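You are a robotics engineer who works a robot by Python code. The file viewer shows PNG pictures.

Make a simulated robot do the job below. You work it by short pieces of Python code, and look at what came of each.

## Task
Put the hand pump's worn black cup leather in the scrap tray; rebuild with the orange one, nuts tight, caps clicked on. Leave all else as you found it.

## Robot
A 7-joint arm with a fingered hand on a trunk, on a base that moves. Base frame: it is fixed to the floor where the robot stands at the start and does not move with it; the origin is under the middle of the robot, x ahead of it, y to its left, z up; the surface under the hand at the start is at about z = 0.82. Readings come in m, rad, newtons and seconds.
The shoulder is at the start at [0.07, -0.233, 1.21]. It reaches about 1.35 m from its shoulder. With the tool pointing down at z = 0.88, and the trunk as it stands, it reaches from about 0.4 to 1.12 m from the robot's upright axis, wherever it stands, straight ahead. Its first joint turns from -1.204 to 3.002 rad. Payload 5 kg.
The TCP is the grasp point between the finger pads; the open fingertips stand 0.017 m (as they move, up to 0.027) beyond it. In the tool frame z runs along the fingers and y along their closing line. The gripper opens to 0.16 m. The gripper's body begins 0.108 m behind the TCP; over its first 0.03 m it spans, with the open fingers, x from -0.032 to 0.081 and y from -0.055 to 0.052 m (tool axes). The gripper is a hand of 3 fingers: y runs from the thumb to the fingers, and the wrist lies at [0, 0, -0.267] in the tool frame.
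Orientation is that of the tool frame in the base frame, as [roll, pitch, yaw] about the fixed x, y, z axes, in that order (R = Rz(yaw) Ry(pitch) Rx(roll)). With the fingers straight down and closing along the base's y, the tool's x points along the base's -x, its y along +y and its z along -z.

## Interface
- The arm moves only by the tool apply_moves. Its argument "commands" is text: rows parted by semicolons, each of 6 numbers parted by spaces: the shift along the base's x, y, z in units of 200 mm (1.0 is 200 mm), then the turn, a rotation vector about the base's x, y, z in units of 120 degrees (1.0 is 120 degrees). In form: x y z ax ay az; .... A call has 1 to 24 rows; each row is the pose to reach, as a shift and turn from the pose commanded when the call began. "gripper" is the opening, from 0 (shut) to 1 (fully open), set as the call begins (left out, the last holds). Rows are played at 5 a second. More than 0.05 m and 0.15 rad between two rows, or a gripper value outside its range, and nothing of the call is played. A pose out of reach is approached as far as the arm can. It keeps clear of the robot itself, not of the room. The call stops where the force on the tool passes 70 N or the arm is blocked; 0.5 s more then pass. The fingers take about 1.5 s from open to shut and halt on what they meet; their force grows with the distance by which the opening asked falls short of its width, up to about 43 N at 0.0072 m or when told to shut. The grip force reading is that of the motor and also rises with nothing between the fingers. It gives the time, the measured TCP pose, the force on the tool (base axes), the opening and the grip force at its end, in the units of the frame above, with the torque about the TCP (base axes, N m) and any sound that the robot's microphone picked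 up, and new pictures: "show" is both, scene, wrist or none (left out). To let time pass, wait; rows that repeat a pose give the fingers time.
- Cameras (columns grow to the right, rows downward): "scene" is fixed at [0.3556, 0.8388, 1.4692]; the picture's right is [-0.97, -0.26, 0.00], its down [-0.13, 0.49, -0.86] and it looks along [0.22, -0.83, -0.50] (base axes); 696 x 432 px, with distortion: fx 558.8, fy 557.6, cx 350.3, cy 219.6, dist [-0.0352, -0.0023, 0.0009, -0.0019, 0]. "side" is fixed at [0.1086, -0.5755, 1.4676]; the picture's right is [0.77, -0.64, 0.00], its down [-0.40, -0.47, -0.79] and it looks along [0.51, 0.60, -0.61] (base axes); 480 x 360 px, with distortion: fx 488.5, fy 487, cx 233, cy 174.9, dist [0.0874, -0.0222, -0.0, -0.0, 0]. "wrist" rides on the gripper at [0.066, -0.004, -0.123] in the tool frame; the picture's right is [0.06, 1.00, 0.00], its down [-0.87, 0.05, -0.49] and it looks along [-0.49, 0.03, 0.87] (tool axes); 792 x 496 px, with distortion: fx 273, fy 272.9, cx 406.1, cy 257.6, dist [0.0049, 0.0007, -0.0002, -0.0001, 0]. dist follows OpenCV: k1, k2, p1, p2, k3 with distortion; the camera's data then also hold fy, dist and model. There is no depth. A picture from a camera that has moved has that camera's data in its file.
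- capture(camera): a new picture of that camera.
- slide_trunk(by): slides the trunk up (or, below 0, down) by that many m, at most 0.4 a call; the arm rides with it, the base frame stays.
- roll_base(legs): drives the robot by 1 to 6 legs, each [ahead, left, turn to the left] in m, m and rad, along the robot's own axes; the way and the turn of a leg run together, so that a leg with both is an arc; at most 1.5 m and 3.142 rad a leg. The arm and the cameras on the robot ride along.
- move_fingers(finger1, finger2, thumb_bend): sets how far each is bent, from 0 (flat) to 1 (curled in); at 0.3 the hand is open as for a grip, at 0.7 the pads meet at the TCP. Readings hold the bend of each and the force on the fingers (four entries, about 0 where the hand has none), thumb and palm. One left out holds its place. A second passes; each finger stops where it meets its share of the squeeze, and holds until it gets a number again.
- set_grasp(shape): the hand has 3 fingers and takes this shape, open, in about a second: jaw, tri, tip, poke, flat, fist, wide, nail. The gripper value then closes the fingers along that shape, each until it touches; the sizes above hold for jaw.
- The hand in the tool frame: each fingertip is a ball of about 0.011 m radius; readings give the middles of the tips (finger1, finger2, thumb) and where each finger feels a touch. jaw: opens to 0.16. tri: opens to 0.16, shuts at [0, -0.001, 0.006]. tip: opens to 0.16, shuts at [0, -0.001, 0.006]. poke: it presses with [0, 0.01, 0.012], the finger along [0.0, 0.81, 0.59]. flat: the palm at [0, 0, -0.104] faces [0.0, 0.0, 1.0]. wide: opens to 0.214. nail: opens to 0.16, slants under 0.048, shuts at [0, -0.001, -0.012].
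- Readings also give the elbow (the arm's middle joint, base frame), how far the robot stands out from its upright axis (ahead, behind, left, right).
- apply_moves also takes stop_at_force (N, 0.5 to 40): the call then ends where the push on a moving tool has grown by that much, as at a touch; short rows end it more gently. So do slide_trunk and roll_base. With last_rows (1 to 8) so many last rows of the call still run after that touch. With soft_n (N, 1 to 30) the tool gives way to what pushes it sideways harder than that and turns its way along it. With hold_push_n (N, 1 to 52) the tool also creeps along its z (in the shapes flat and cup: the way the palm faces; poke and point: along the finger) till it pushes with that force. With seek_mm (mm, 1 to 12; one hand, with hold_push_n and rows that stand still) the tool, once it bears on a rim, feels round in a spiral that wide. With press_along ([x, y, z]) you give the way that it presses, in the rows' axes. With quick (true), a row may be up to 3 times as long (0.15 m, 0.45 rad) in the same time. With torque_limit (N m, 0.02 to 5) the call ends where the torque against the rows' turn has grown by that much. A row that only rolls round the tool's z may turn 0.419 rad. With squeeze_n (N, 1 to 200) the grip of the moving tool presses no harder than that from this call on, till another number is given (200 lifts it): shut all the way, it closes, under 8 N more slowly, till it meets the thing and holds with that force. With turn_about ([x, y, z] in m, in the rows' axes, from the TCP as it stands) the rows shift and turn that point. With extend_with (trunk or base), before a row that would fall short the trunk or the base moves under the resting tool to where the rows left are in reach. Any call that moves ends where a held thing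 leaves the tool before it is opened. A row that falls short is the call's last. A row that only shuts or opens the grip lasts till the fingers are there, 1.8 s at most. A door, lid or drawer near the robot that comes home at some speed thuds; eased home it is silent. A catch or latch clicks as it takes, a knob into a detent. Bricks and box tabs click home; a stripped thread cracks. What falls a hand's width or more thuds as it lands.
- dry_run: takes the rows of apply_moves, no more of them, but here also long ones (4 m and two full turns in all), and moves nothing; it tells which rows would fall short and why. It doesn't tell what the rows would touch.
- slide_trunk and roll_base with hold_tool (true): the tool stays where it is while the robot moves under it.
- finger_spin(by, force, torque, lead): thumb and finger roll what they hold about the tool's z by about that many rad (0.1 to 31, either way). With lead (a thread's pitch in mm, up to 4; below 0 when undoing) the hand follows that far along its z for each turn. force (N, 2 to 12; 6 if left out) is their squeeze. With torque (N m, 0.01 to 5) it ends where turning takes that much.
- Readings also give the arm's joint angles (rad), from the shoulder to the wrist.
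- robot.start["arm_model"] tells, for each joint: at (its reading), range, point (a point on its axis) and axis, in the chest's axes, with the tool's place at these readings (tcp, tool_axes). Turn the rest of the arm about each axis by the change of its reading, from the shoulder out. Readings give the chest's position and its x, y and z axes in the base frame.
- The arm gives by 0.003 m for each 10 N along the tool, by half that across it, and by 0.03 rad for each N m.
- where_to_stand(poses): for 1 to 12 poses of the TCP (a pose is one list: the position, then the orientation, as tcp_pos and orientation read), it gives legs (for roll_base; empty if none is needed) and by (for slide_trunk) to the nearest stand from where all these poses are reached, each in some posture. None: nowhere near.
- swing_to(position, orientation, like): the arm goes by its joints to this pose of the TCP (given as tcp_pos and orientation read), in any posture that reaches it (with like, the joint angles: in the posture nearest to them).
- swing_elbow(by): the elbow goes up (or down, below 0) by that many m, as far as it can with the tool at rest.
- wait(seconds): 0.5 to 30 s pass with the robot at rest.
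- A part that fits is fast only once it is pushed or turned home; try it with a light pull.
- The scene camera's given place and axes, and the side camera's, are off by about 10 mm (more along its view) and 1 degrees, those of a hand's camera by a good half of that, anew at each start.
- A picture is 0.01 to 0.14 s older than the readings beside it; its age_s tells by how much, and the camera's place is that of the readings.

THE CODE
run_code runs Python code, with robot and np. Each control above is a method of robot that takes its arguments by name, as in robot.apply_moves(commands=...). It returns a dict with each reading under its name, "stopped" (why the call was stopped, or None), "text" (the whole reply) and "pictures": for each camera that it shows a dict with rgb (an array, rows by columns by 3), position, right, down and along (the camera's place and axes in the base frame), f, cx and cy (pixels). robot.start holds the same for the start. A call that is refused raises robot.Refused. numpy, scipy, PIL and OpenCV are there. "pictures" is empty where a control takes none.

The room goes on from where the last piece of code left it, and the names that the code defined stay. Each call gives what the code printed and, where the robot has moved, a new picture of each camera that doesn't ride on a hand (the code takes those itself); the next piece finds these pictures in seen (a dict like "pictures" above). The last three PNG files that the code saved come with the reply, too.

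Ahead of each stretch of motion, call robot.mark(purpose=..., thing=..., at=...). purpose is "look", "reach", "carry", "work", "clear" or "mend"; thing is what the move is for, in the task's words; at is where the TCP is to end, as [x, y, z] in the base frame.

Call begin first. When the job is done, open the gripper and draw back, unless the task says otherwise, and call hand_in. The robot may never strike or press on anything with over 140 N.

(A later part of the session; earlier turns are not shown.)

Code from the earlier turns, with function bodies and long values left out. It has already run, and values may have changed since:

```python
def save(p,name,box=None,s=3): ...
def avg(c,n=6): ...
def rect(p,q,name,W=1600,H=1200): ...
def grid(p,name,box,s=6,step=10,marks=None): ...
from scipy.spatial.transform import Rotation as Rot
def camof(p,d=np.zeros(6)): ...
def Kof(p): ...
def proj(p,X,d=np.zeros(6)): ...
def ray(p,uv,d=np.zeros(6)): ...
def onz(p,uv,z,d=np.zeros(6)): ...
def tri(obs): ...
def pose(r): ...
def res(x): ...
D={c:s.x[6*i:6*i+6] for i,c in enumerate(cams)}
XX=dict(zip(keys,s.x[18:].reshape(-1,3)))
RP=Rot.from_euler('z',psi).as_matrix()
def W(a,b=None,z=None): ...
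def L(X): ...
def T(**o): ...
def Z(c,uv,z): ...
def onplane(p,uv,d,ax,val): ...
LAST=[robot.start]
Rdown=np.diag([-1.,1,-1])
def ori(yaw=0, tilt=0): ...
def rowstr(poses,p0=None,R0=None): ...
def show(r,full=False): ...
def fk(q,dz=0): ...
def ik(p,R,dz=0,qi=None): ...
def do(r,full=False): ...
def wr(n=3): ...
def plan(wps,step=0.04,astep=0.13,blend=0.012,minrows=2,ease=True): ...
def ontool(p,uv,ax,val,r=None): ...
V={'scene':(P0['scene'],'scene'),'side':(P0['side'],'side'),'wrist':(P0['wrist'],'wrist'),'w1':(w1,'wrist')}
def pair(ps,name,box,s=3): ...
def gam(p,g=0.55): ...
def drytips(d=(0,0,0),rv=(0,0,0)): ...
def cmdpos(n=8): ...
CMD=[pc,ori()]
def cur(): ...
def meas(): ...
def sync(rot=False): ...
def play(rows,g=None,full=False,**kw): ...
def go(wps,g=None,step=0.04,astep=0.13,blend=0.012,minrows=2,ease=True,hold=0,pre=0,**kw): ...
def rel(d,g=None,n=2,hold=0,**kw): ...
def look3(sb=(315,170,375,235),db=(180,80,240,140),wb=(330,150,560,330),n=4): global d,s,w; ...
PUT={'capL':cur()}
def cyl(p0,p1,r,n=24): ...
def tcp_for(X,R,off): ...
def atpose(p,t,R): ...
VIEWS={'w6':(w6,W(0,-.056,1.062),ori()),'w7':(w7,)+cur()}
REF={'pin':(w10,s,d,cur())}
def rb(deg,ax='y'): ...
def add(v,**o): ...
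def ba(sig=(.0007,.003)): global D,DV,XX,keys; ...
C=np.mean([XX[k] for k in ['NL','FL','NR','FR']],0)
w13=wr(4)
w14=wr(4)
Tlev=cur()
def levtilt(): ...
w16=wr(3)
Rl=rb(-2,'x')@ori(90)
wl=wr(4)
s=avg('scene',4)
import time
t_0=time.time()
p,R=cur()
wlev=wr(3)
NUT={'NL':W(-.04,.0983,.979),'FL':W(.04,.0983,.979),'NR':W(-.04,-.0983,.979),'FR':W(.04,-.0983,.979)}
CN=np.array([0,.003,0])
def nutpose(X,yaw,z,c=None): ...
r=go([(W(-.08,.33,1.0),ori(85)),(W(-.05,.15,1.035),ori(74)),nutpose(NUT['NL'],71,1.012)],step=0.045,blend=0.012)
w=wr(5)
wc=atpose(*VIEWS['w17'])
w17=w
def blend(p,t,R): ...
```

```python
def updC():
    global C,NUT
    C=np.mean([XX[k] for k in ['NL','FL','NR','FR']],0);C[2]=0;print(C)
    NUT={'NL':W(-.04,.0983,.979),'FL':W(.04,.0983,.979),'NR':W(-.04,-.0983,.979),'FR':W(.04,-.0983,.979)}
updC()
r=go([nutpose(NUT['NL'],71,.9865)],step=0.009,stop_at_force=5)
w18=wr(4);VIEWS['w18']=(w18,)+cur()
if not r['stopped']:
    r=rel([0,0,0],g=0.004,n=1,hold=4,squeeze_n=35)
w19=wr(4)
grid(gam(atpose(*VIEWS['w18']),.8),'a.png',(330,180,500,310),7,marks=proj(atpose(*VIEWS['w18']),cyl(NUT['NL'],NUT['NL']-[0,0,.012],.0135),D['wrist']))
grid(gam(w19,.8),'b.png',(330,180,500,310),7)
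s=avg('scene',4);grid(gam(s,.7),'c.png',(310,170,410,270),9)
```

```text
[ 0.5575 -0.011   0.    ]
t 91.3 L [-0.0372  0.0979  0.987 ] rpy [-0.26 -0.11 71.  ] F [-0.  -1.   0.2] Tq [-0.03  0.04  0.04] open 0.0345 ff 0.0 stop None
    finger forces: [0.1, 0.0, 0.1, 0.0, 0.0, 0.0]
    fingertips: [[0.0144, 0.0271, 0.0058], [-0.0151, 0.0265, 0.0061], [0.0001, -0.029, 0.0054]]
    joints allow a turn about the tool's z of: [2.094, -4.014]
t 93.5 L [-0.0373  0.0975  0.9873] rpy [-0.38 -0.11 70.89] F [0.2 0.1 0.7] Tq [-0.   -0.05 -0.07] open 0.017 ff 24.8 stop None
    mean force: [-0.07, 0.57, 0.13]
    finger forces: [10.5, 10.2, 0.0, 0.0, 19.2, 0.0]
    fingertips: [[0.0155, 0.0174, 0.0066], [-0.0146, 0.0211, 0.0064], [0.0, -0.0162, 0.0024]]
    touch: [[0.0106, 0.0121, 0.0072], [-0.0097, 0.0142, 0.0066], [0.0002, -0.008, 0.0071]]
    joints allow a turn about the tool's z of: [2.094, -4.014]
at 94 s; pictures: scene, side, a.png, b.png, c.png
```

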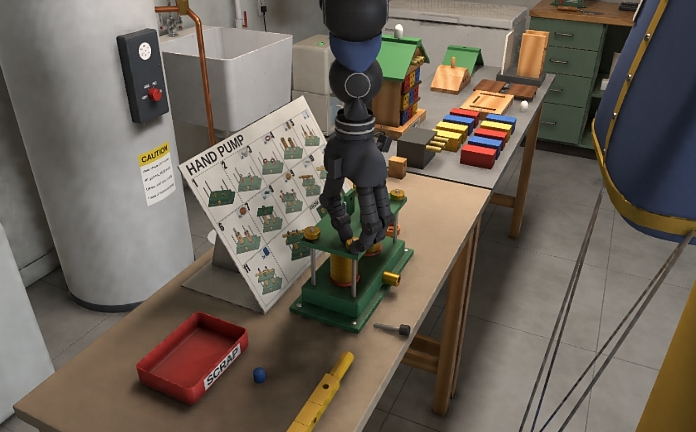

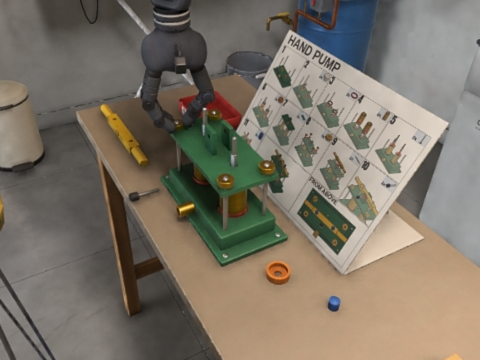

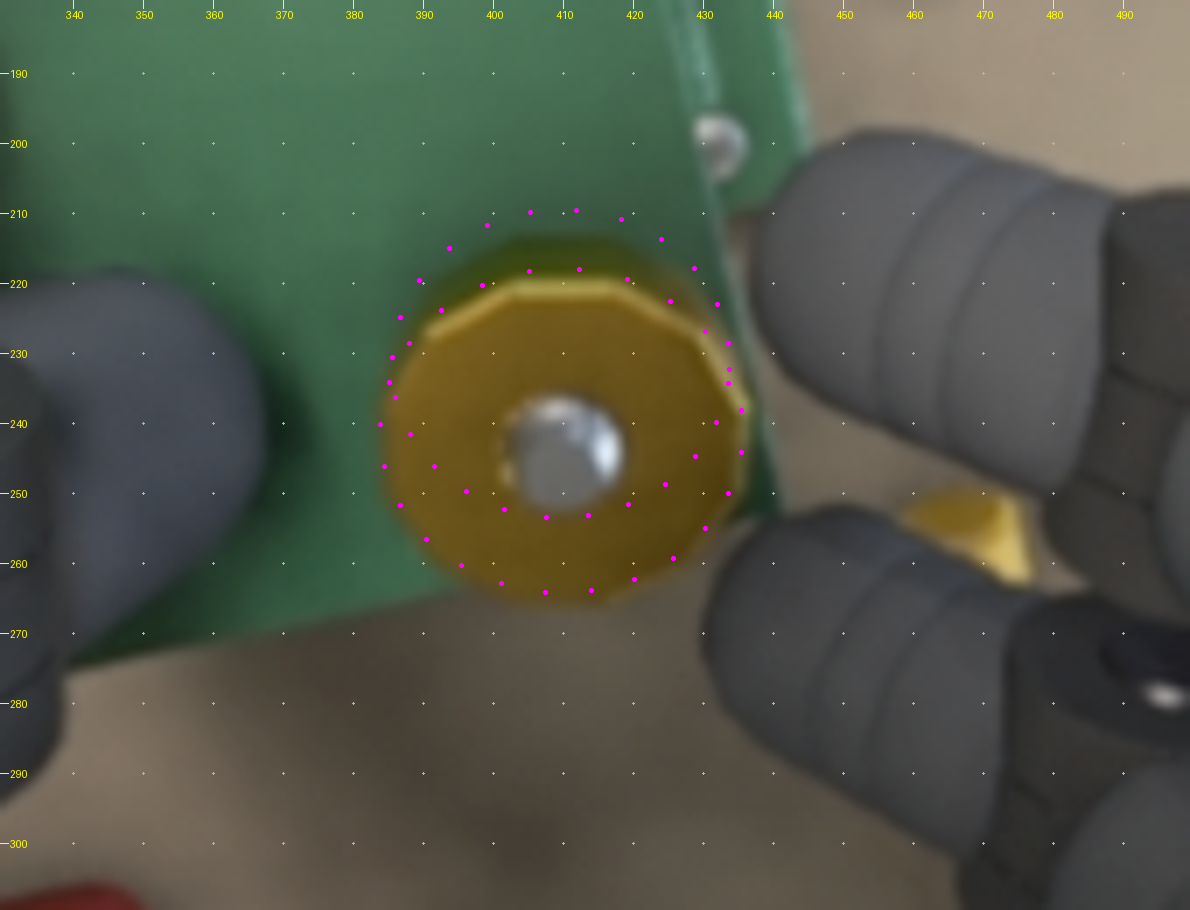

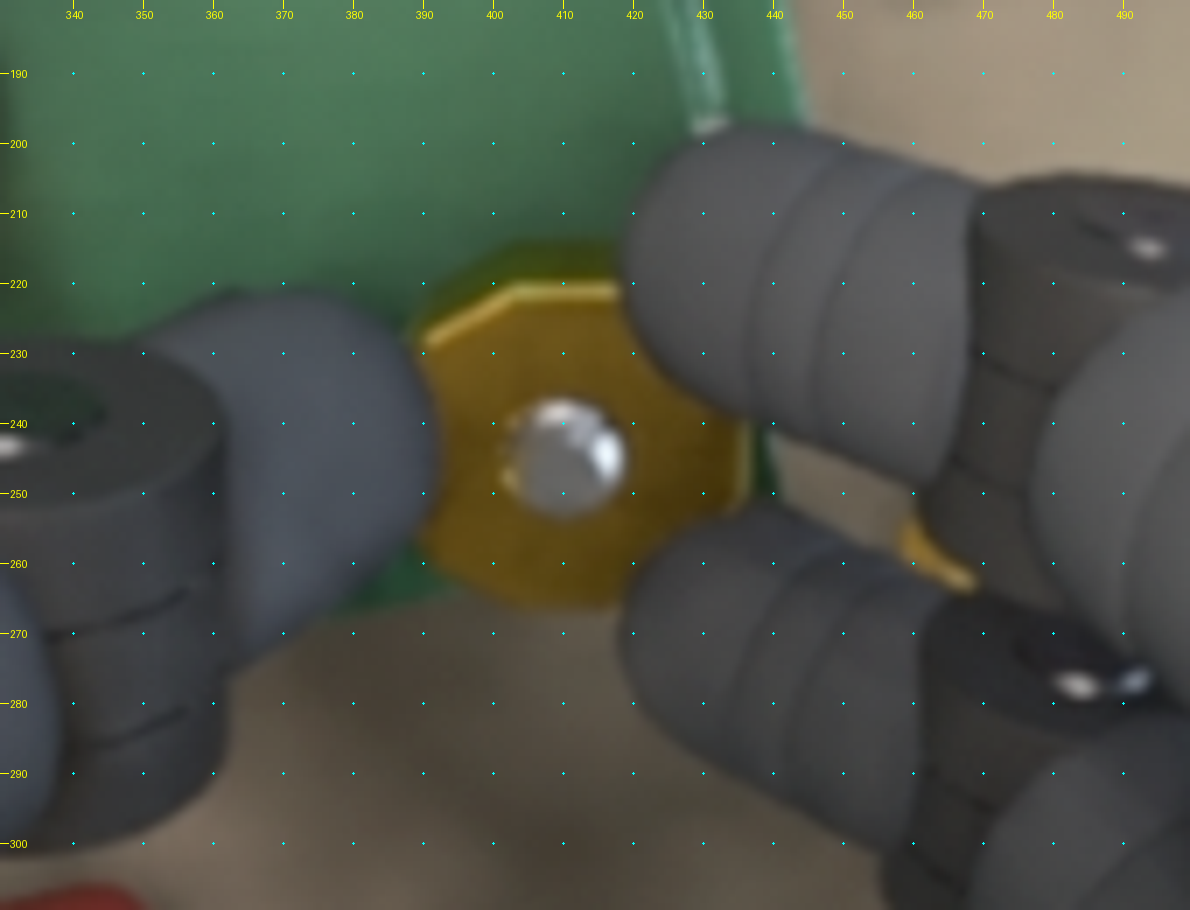

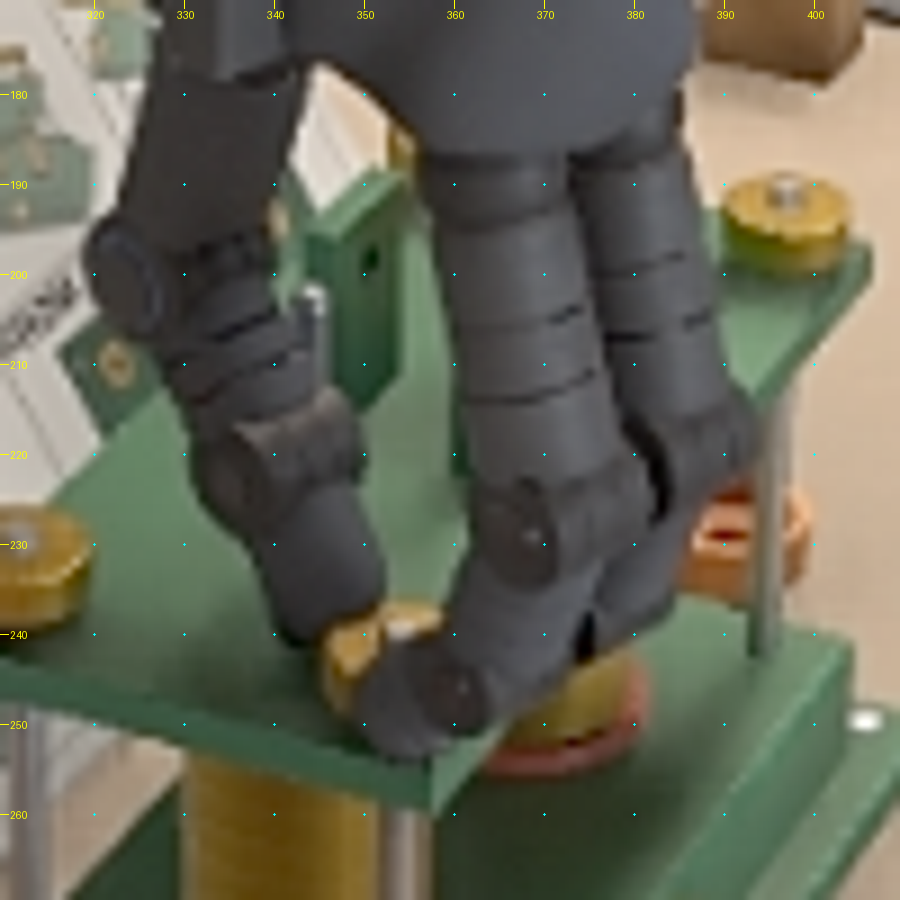

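```python
robot.mark(purpose='work',thing='near left nut (unscrew)',at=list(NUT['NL']+[0,0,.02]))
NUT['NL']=NUT['NL']+RP@[0,.0005,0]
CN=np.array([-.0005,.003,0])
def turnrows(X,y0,y1,z0,z1,maxdeg=8.3):
    n=int(np.ceil(abs(y1-y0)/maxdeg));return [nutpose(X,y0+(y1-y0)*(i+1)/n,z0+(z1-z0)*(i+1)/n) for i in range(n)]
r=play(turnrows(NUT['NL'],71,101,.9865,.9866,6),torque_limit=1.2)
w20=wr(4)
pair([gam(w19,.7),gam(w20,.7)],'a.png',(360,195,470,295),7)
```

```text
t 94.9 L [-0.0374  0.098   0.9896] rpy [ -0.38   0.06 100.8 ] F [ 0.  -0.1 12.5] Tq [-0.01 -0.11 -0.03] open 0.0142 ff 34.7 stop None
    finger forces: [18.8, 14.8, 0.0, 0.1, 41.8, 0.0]
    fingertips: [[0.015, 0.0138, 0.0045], [-0.015, 0.0159, 0.0049], [-0.0007, -0.0089, 0.0002]]
    touch: [[0.0094, 0.0104, 0.0137], [-0.0102, 0.0125, 0.0133], [-0.0036, -0.0101, 0.0125]]
    joints allow a turn about the tool's z of: [2.618, -3.491]
at 95 s; pictures: scene, side, a.png
```

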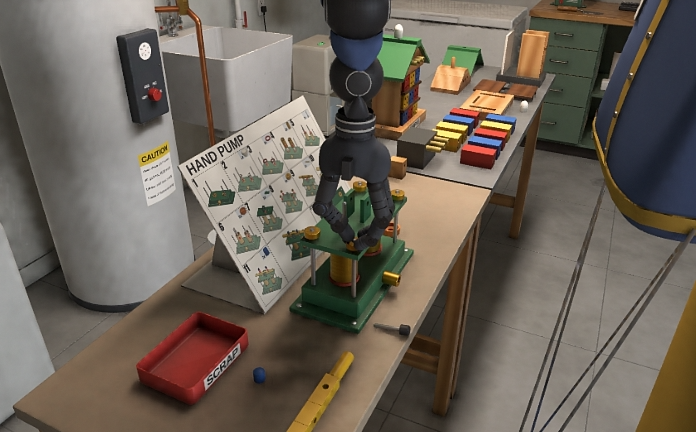

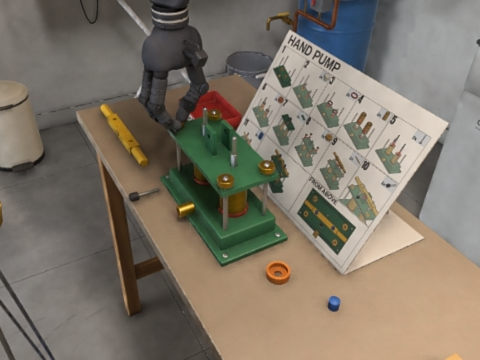

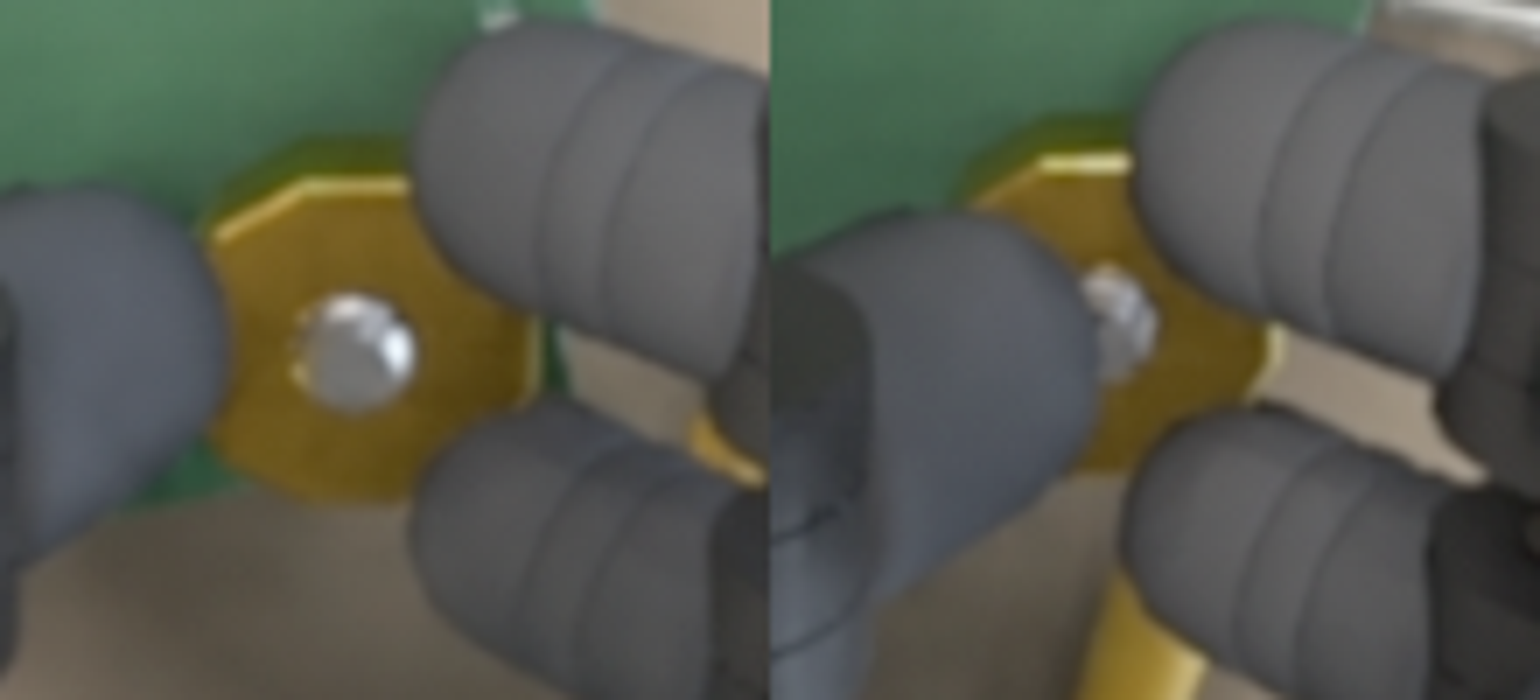

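```python
robot.mark(purpose='mend',thing='near left nut (grip lower)',at=list(nutpose(NUT['NL'],101,.985)[0]))
r=rel([0,0,.001],g=0.030,n=1,hold=4)
w21=wr(4)
r=rel([0,0,-.006],n=6,stop_at_force=2.5)
w22=wr(4)
pair([gam(w18,.7),gam(w21,.7),gam(w22,.7)],'a.png',(360,195,470,295),5)
s=avg('scene',4);grid(gam(s,.7),'c.png',(310,190,410,270),9)
```

```text
t 96.1 L [-0.0368  0.1002  0.9873] rpy [ -0.38   0.   100.68] F [ 0.   0.  -0.5] Tq [-0.    0.02  0.  ] open 0.0308 ff 0.0 stop None
    mean force: [-1.31, -0.26, 3.37]
    finger forces: [0.0, 0.0, 0.0, 0.0, 0.0, 0.0]
    fingertips: [[0.0156, 0.0264, 0.0059], [-0.0146, 0.0262, 0.0062], [0.0001, -0.0286, 0.0047]]
    joints allow a turn about the tool's z of: [2.618, -3.491]
t 97.6 L [-0.0372  0.0983  0.9848] rpy [ -0.55   0.   100.74] F [ 1.3 -1.   7. ] Tq [ 0.07 -0.17  0.02] open 0.0318 ff 0.0 stop None
    finger forces: [0.0, 0.1, 0.1, 0.0, 0.1, 0.0]
    fingertips: [[0.0156, 0.0264, 0.0059], [-0.0146, 0.0262, 0.0062], [-0.0003, -0.0267, 0.0043]]
    joints allow a turn about the tool's z of: [2.618, -3.491]
at 98 s; pictures: scene, side, a.png, c.png
```

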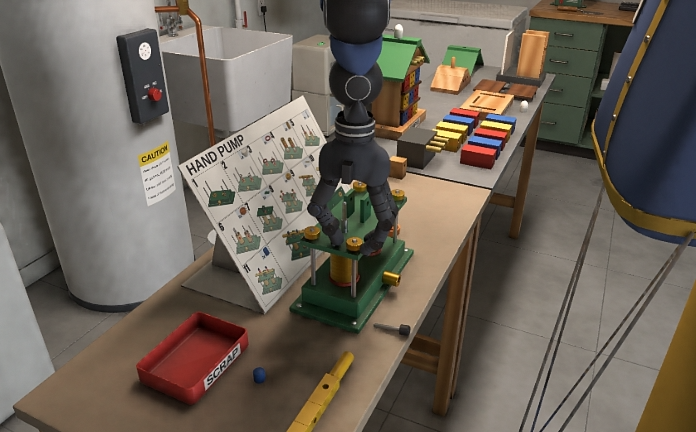

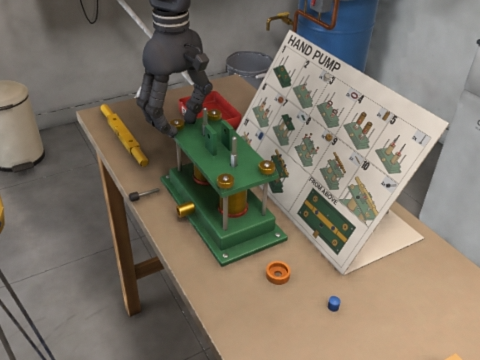

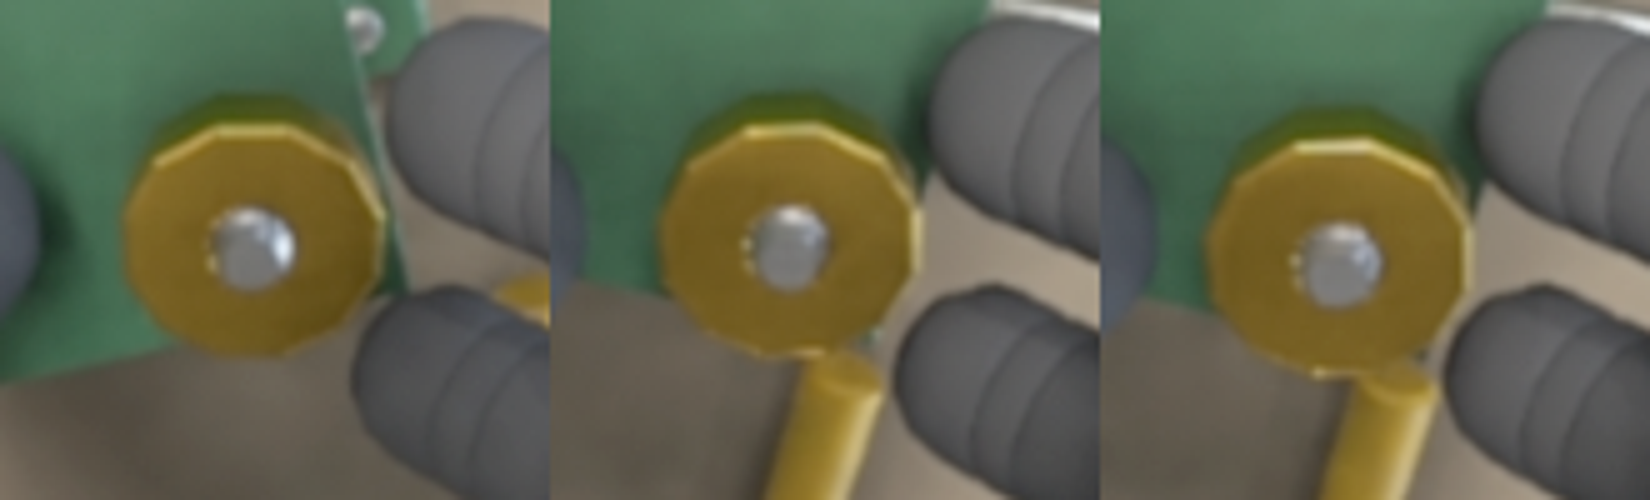

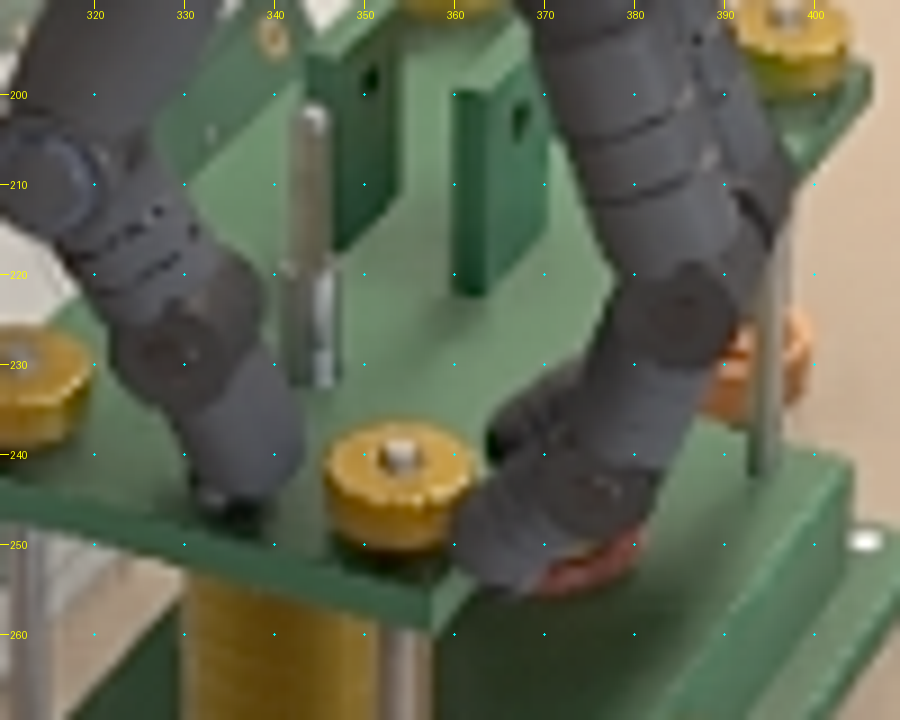

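```python
r=play([nutpose(NUT['NL'],101,.9838)]*5,g=0.004,squeeze_n=15)
w23=wr(4)
robot.mark(purpose='work',thing='near left nut (unscrew)',at=list(NUT['NL']+[0,0,.02]))
r=play(turnrows(NUT['NL'],101,116,.9838,.9838,3),torque_limit=0.6)
w24=wr(4)
pair([gam(w22,.7),gam(w23,.7),gam(w24,.7)],'a.png',(360,195,470,295),5)
```

```text
t 99.1 L [-0.0362  0.1008  0.9834] rpy [ -0.38  -0.17 100.74] F [2.9 9.6 0.1] Tq [-0.05  0.06 -0.06] open 0.0104 ff 14.8 stop None
    mean force: [1.63, 4.37, 4.59]
    finger forces: [4.3, 12.5, 0.1, 0.0, 11.2, 0.0]
    fingertips: [[0.0148, 0.0165, 0.0045], [-0.0145, 0.0121, 0.0049], [0.0001, -0.0136, 0.0039]]
    touch: [[0.0108, 0.0139, 0.0054], [-0.0102, 0.0111, 0.0071], [0.0014, -0.009, 0.0036]]
    joints allow a turn about the tool's z of: [2.618, -3.491]
t 100.6 L [-0.0381  0.1027  0.9843] rpy [ -0.26  -0.63 115.81] F [ 0.7 14.3  6.6] Tq [ 0.13  0.16 -0.1 ] open 0.0088 ff 15.0 stop None
    finger forces: [11.8, 37.4, 0.0, 0.0, 13.1, 0.0]
    fingertips: [[0.0148, 0.0165, 0.0045], [-0.0152, 0.0059, 0.0024], [0.0001, -0.0136, 0.0039]]
    touch: [[0.0118, 0.0142, 0.0046], [-0.0101, 0.007, 0.0071], [0.0009, -0.0081, 0.0056]]
    joints allow a turn about the tool's z of: [2.967, -3.142]
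at 101 s; pictures: scene, side, a.png
```

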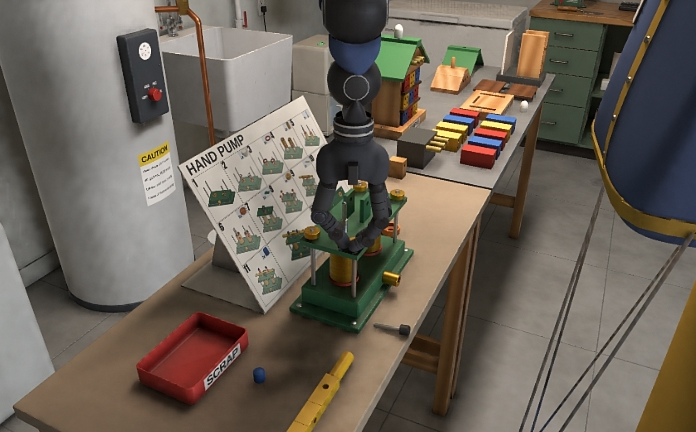

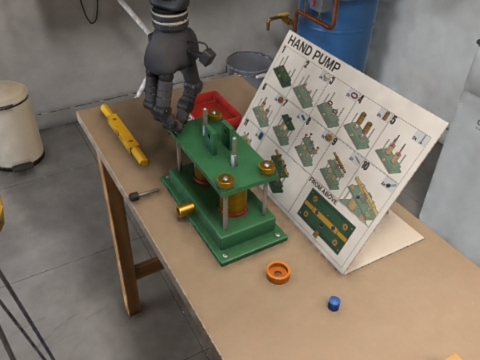

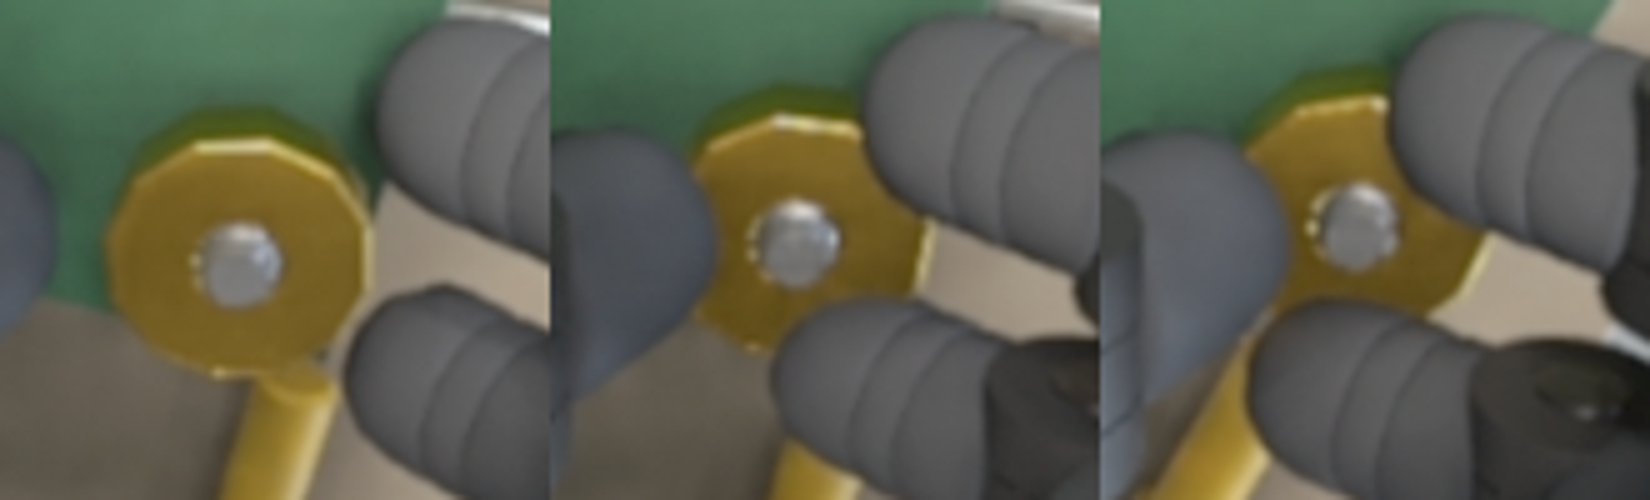

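```python
s=avg('scene',6);d=avg('side',6)
t,R=meas();tp=t+np.array(LAST[0]['fingertips'])@R.T
nutm=cyl(NUT['NL'],NUT['NL']-[0,0,.011],.0135)
grid(gam(s,.55),'a.png',(325,210,390,270),16,marks=proj(s,np.r_[tp,nutm],D['scene']))
grid(gam(d,.55),'b.png',(150,90,205,145),18,marks=proj(d,np.r_[tp,nutm],D['side']))
grid(gam(w24,.6),'c.png',(350,190,480,310),8,marks=proj(w24,np.r_[tp,nutm],D['wrist']))
print(LAST[0]['bend'])
```

```text
[0.67, 0.73, 0.69]
at 101 s; pictures: a.png, b.png, c.png
```

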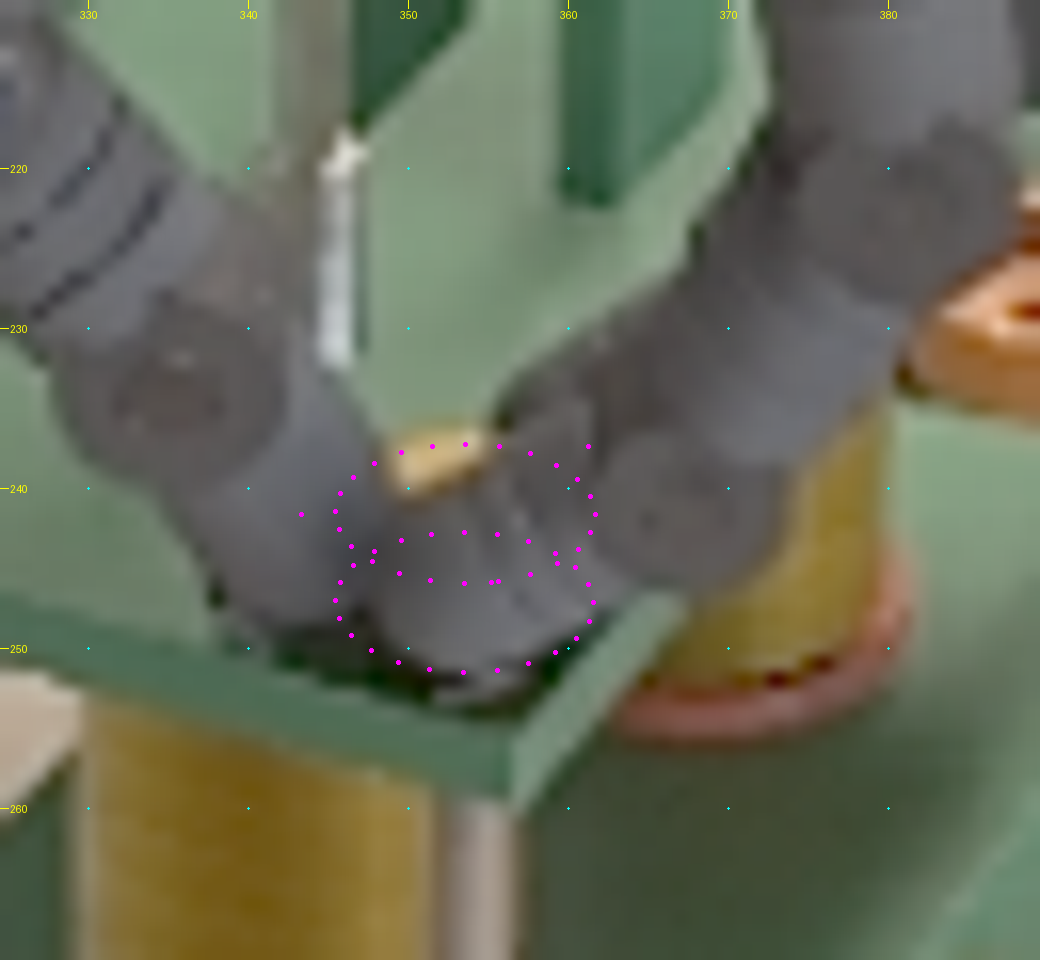

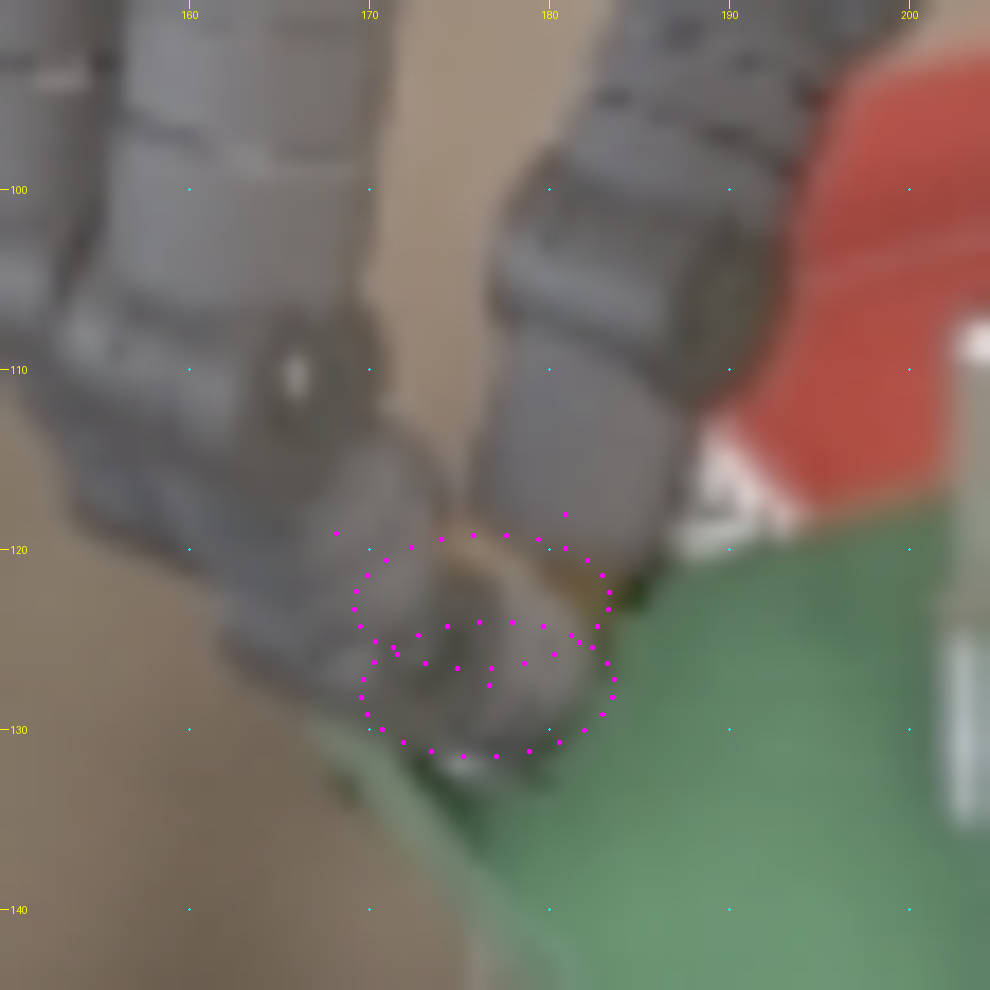

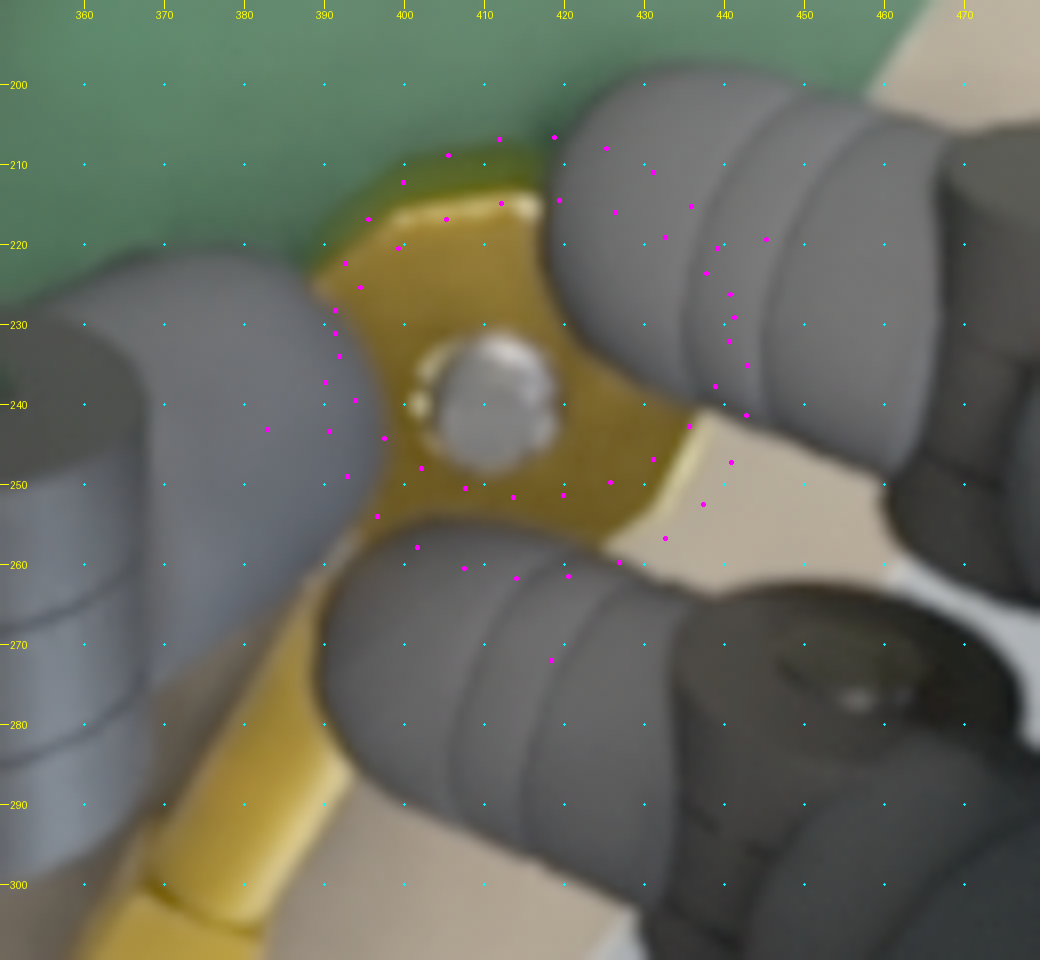

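```python
robot.mark(purpose='mend',thing='near left nut (grip gently)',at=list(nutpose(NUT['NL'],116,.9855)[0]))
r=play([nutpose(NUT['NL'],116,.9855)]*4,g=0.029)
w25=wr(4)
r=play([nutpose(NUT['NL'],116,.9855)]*4,g=0.012,squeeze_n=6)
w26=wr(4)
robot.mark(purpose='work',thing='near left nut (unscrew)',at=list(NUT['NL']+[0,0,.02]))
r=play(turnrows(NUT['NL'],116,161,.9855,.9858,7.5),torque_limit=0.6)
w27=wr(4)
pair([gam(w25,.7),gam(w26,.7),gam(w27,.7)],'a.png',(360,195,470,295),5)
```

```text
t 102.3 L [-0.0378  0.1003  0.9857] rpy [ -0.32   0.   116.09] F [-0.  -0.3 -0.8] Tq [-0.    0.02  0.03] open 0.0303 ff 0.0 stop None
    mean force: [0.32, 5.39, 0.37]
    finger forces: [0.0, 0.1, 0.1, 0.0, 0.0, 0.0]
    fingertips: [[0.0151, 0.0258, 0.0059], [-0.0148, 0.0255, 0.0058], [-0.0001, -0.0268, 0.0044]]
    joints allow a turn about the tool's z of: [2.967, -3.142]
t 104.3 L [-0.0381  0.1006  0.9858] rpy [ -0.32   0.   116.09] F [-0.8 -0.4  0.3] Tq [-0.02  0.03 -0.02] open 0.0183 ff 4.1 stop None
    mean force: [-0.79, -0.03, 0.21]
    finger forces: [1.4, 2.9, 0.0, 0.0, 3.4, 0.0]
    fingertips: [[0.0143, 0.021, 0.006], [-0.015, 0.02, 0.0068], [0.0002, -0.0213, 0.0045]]
    touch: [[0.0096, 0.0118, 0.0057], [-0.0094, 0.0135, 0.0074], [-0.0026, -0.0107, 0.0047]]
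    joints allow a turn about the tool's z of: [2.967, -3.142]
t 105.9 L [-0.0382  0.1028  0.9858] rpy [ -0.38   0.11 161.19] F [-1.  -0.6 -0.4] Tq [ 0.02  0.01 -0.08] open 0.0187 ff 3.9 stop None
    finger forces: [1.7, 3.4, 0.0, 0.0, 3.3, 0.0]
    fingertips: [[0.0146, 0.0186, 0.0056], [-0.015, 0.02, 0.0068], [0.0002, -0.0213, 0.0045]]
    touch: [[0.01, 0.0113, 0.0053], [-0.01, 0.0129, 0.0075], [-0.0009, -0.0113, 0.0044]]
    joints allow a turn about the tool's z of: [3.665, -2.443]
at 106 s; pictures: scene, side, a.png
```

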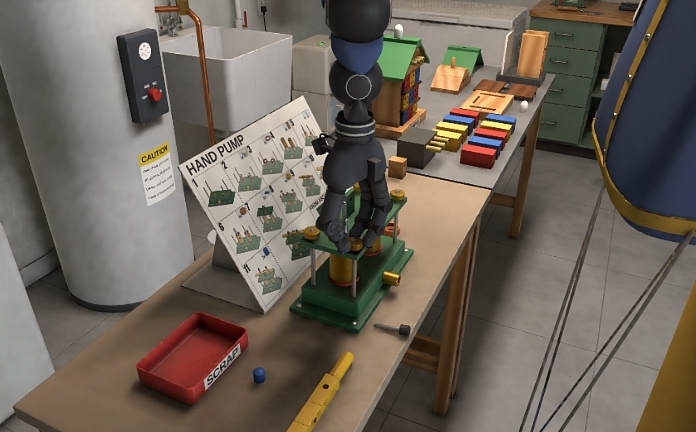

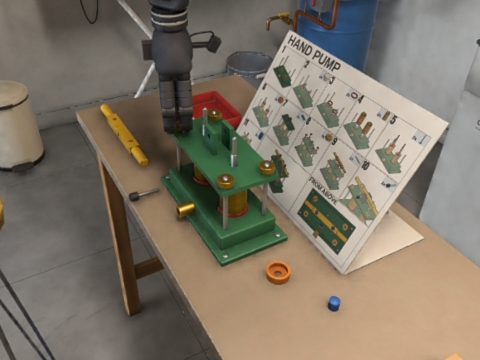

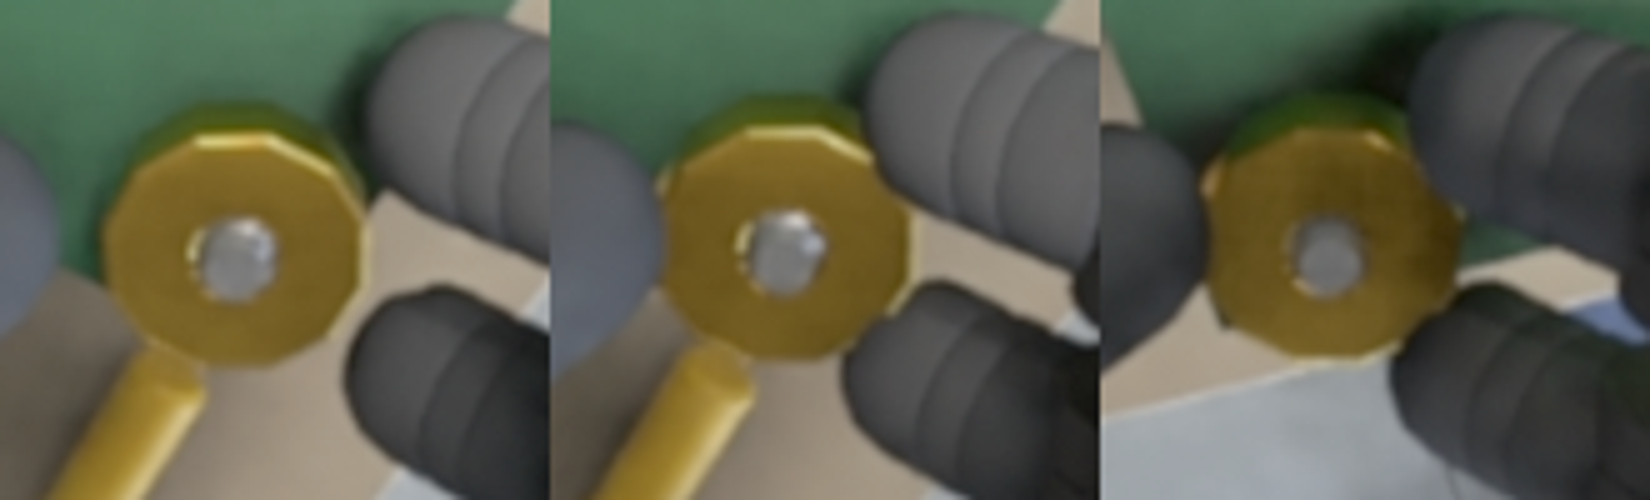

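```python
VERB=[True]
def brief(r,tag=''):
    p,R=pose(r);e=Rot.from_matrix(RP.T@R@Rdown).as_euler('xyz',degrees=True)
    snd=[l for l in r['text'].split('\n') if l.startswith('heard')]
    print(tag,'t',r['t'],L(p),'yaw %.1f'%e[2],'F',(np.array(r['force'])@RP).round(1),'Tz',r['ft_torque'][2],'op',r['opening'],'ff',[r['finger forces'][i] for i in (0,1,4)],'y',[round(x[1]*1000,1) for x in r['fingertips']],r['stopped'] or '',snd or '')
def curyaw():
    y=Rot.from_matrix(RP.T@CMD[1]@Rdown).as_euler('xyz',degrees=True)[2]
    return y+360 if y<-70 else y
def spin(dy,dz=0,g=None,pre=0,deg=18,tag='',**kw):
    # turn about the nut's axis (tool point CN)
    p,R=cur();n=max(1,int(np.ceil(abs(dy)/deg)));off=R@CN
    rows=['0 0 0 0 0 0']*pre+['0 0 %.5f 0 0 %.5f'%(dz*(i+1)/n/.2,dy*(i+1)/n/120) for i in range(n)]
    if g is not None: kw['gripper']=g/.16
    r=robot.apply_moves(commands='; '.join(rows),turn_about=[float(x) for x in off],**kw);LAST[0]=r;brief(r,tag)
    Rn=Rot.from_euler('z',dy,degrees=True).as_matrix()@R
    CMD[0]=p+off+[0,0,dz]-Rn@CN;CMD[1]=Rn
    if r['stopped']:
        e=Rot.from_matrix(RP.T@pose(r)[1]@Rdown).as_euler('xyz',degrees=True)[2];CMD[1]=ori(e);sync()
    return r
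r=spin(15,0.0001,tag='turn')
S0=avg('scene',3)
for i in range(3):
    r=spin(-105,0,g=0.028,pre=1,tag='back')
    if r['stopped']: break
    r=spin(105,0.0005,g=0.012,pre=2,squeeze_n=8,tag='turn',torque_limit=0.5)
    if r['stopped'] or np.linalg.norm(r['force'])>8: break
w28=wr(4);s=avg('scene',5);d=avg('side',5)
grid(gam(w28,.7),'a.png',(350,190,480,310),7)
grid(gam(s,.6),'b.png',(325,210,390,270),14)
grid(gam(d,.6),'c.png',(150,90,205,145),16)
```

```text
turn t 106.4 [-0.0396  0.1023  0.9847] yaw 175.9 F [ 0.4 -0.3 -0.5] Tz -0.02 op 0.0187 ff [2.0, 3.5, 3.6] y [18.6, 20.0, -21.3]  
back t 108.9 [-0.0365  0.0977  0.9861] yaw 70.6 F [ 0.2  0.2 -0.3] Tz 0.02 op 0.0269 ff [0.0, 0.0, 0.0] y [24.4, 23.9, -26.0]  
turn t 111.4 [-0.0377  0.103   0.9863] yaw 176.0 F [-2.1  0.5  0.1] Tz -0.04 op 0.0172 ff [2.7, 5.1, 6.7] y [18.3, 19.4, -19.5]  
back t 114.1 [-0.038   0.0977  0.9853] yaw 70.7 F [ 0.3  0.7 -0.1] Tz -0.01 op 0.0271 ff [0.1, 0.0, 0.1] y [23.8, 24.3, -26.1]  
turn t 116.6 [-0.0394  0.1023  0.9855] yaw 176.0 F [-1.3  1.9  0.1] Tz -0.07 op 0.0166 ff [2.5, 5.8, 7.7] y [17.6, 19.2, -19.0]  
back t 119.2 [-0.0367  0.0974  0.9866] yaw 70.8 F [ 0.  -0.2 -0.2] Tz -0.02 op 0.0267 ff [0.0, 0.0, 0.1] y [23.8, 24.1, -25.9]  
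turn t 121.9 [-0.0407  0.1026  0.9865] yaw 176.3 F [-0.3  4.7 -0.1] Tz -0.02 op 0.0168 ff [2.5, 4.8, 8.6] y [18.3, 18.5, -20.5]
at 122 s; pictures: scene, side, a.png, b.png, c.png
```

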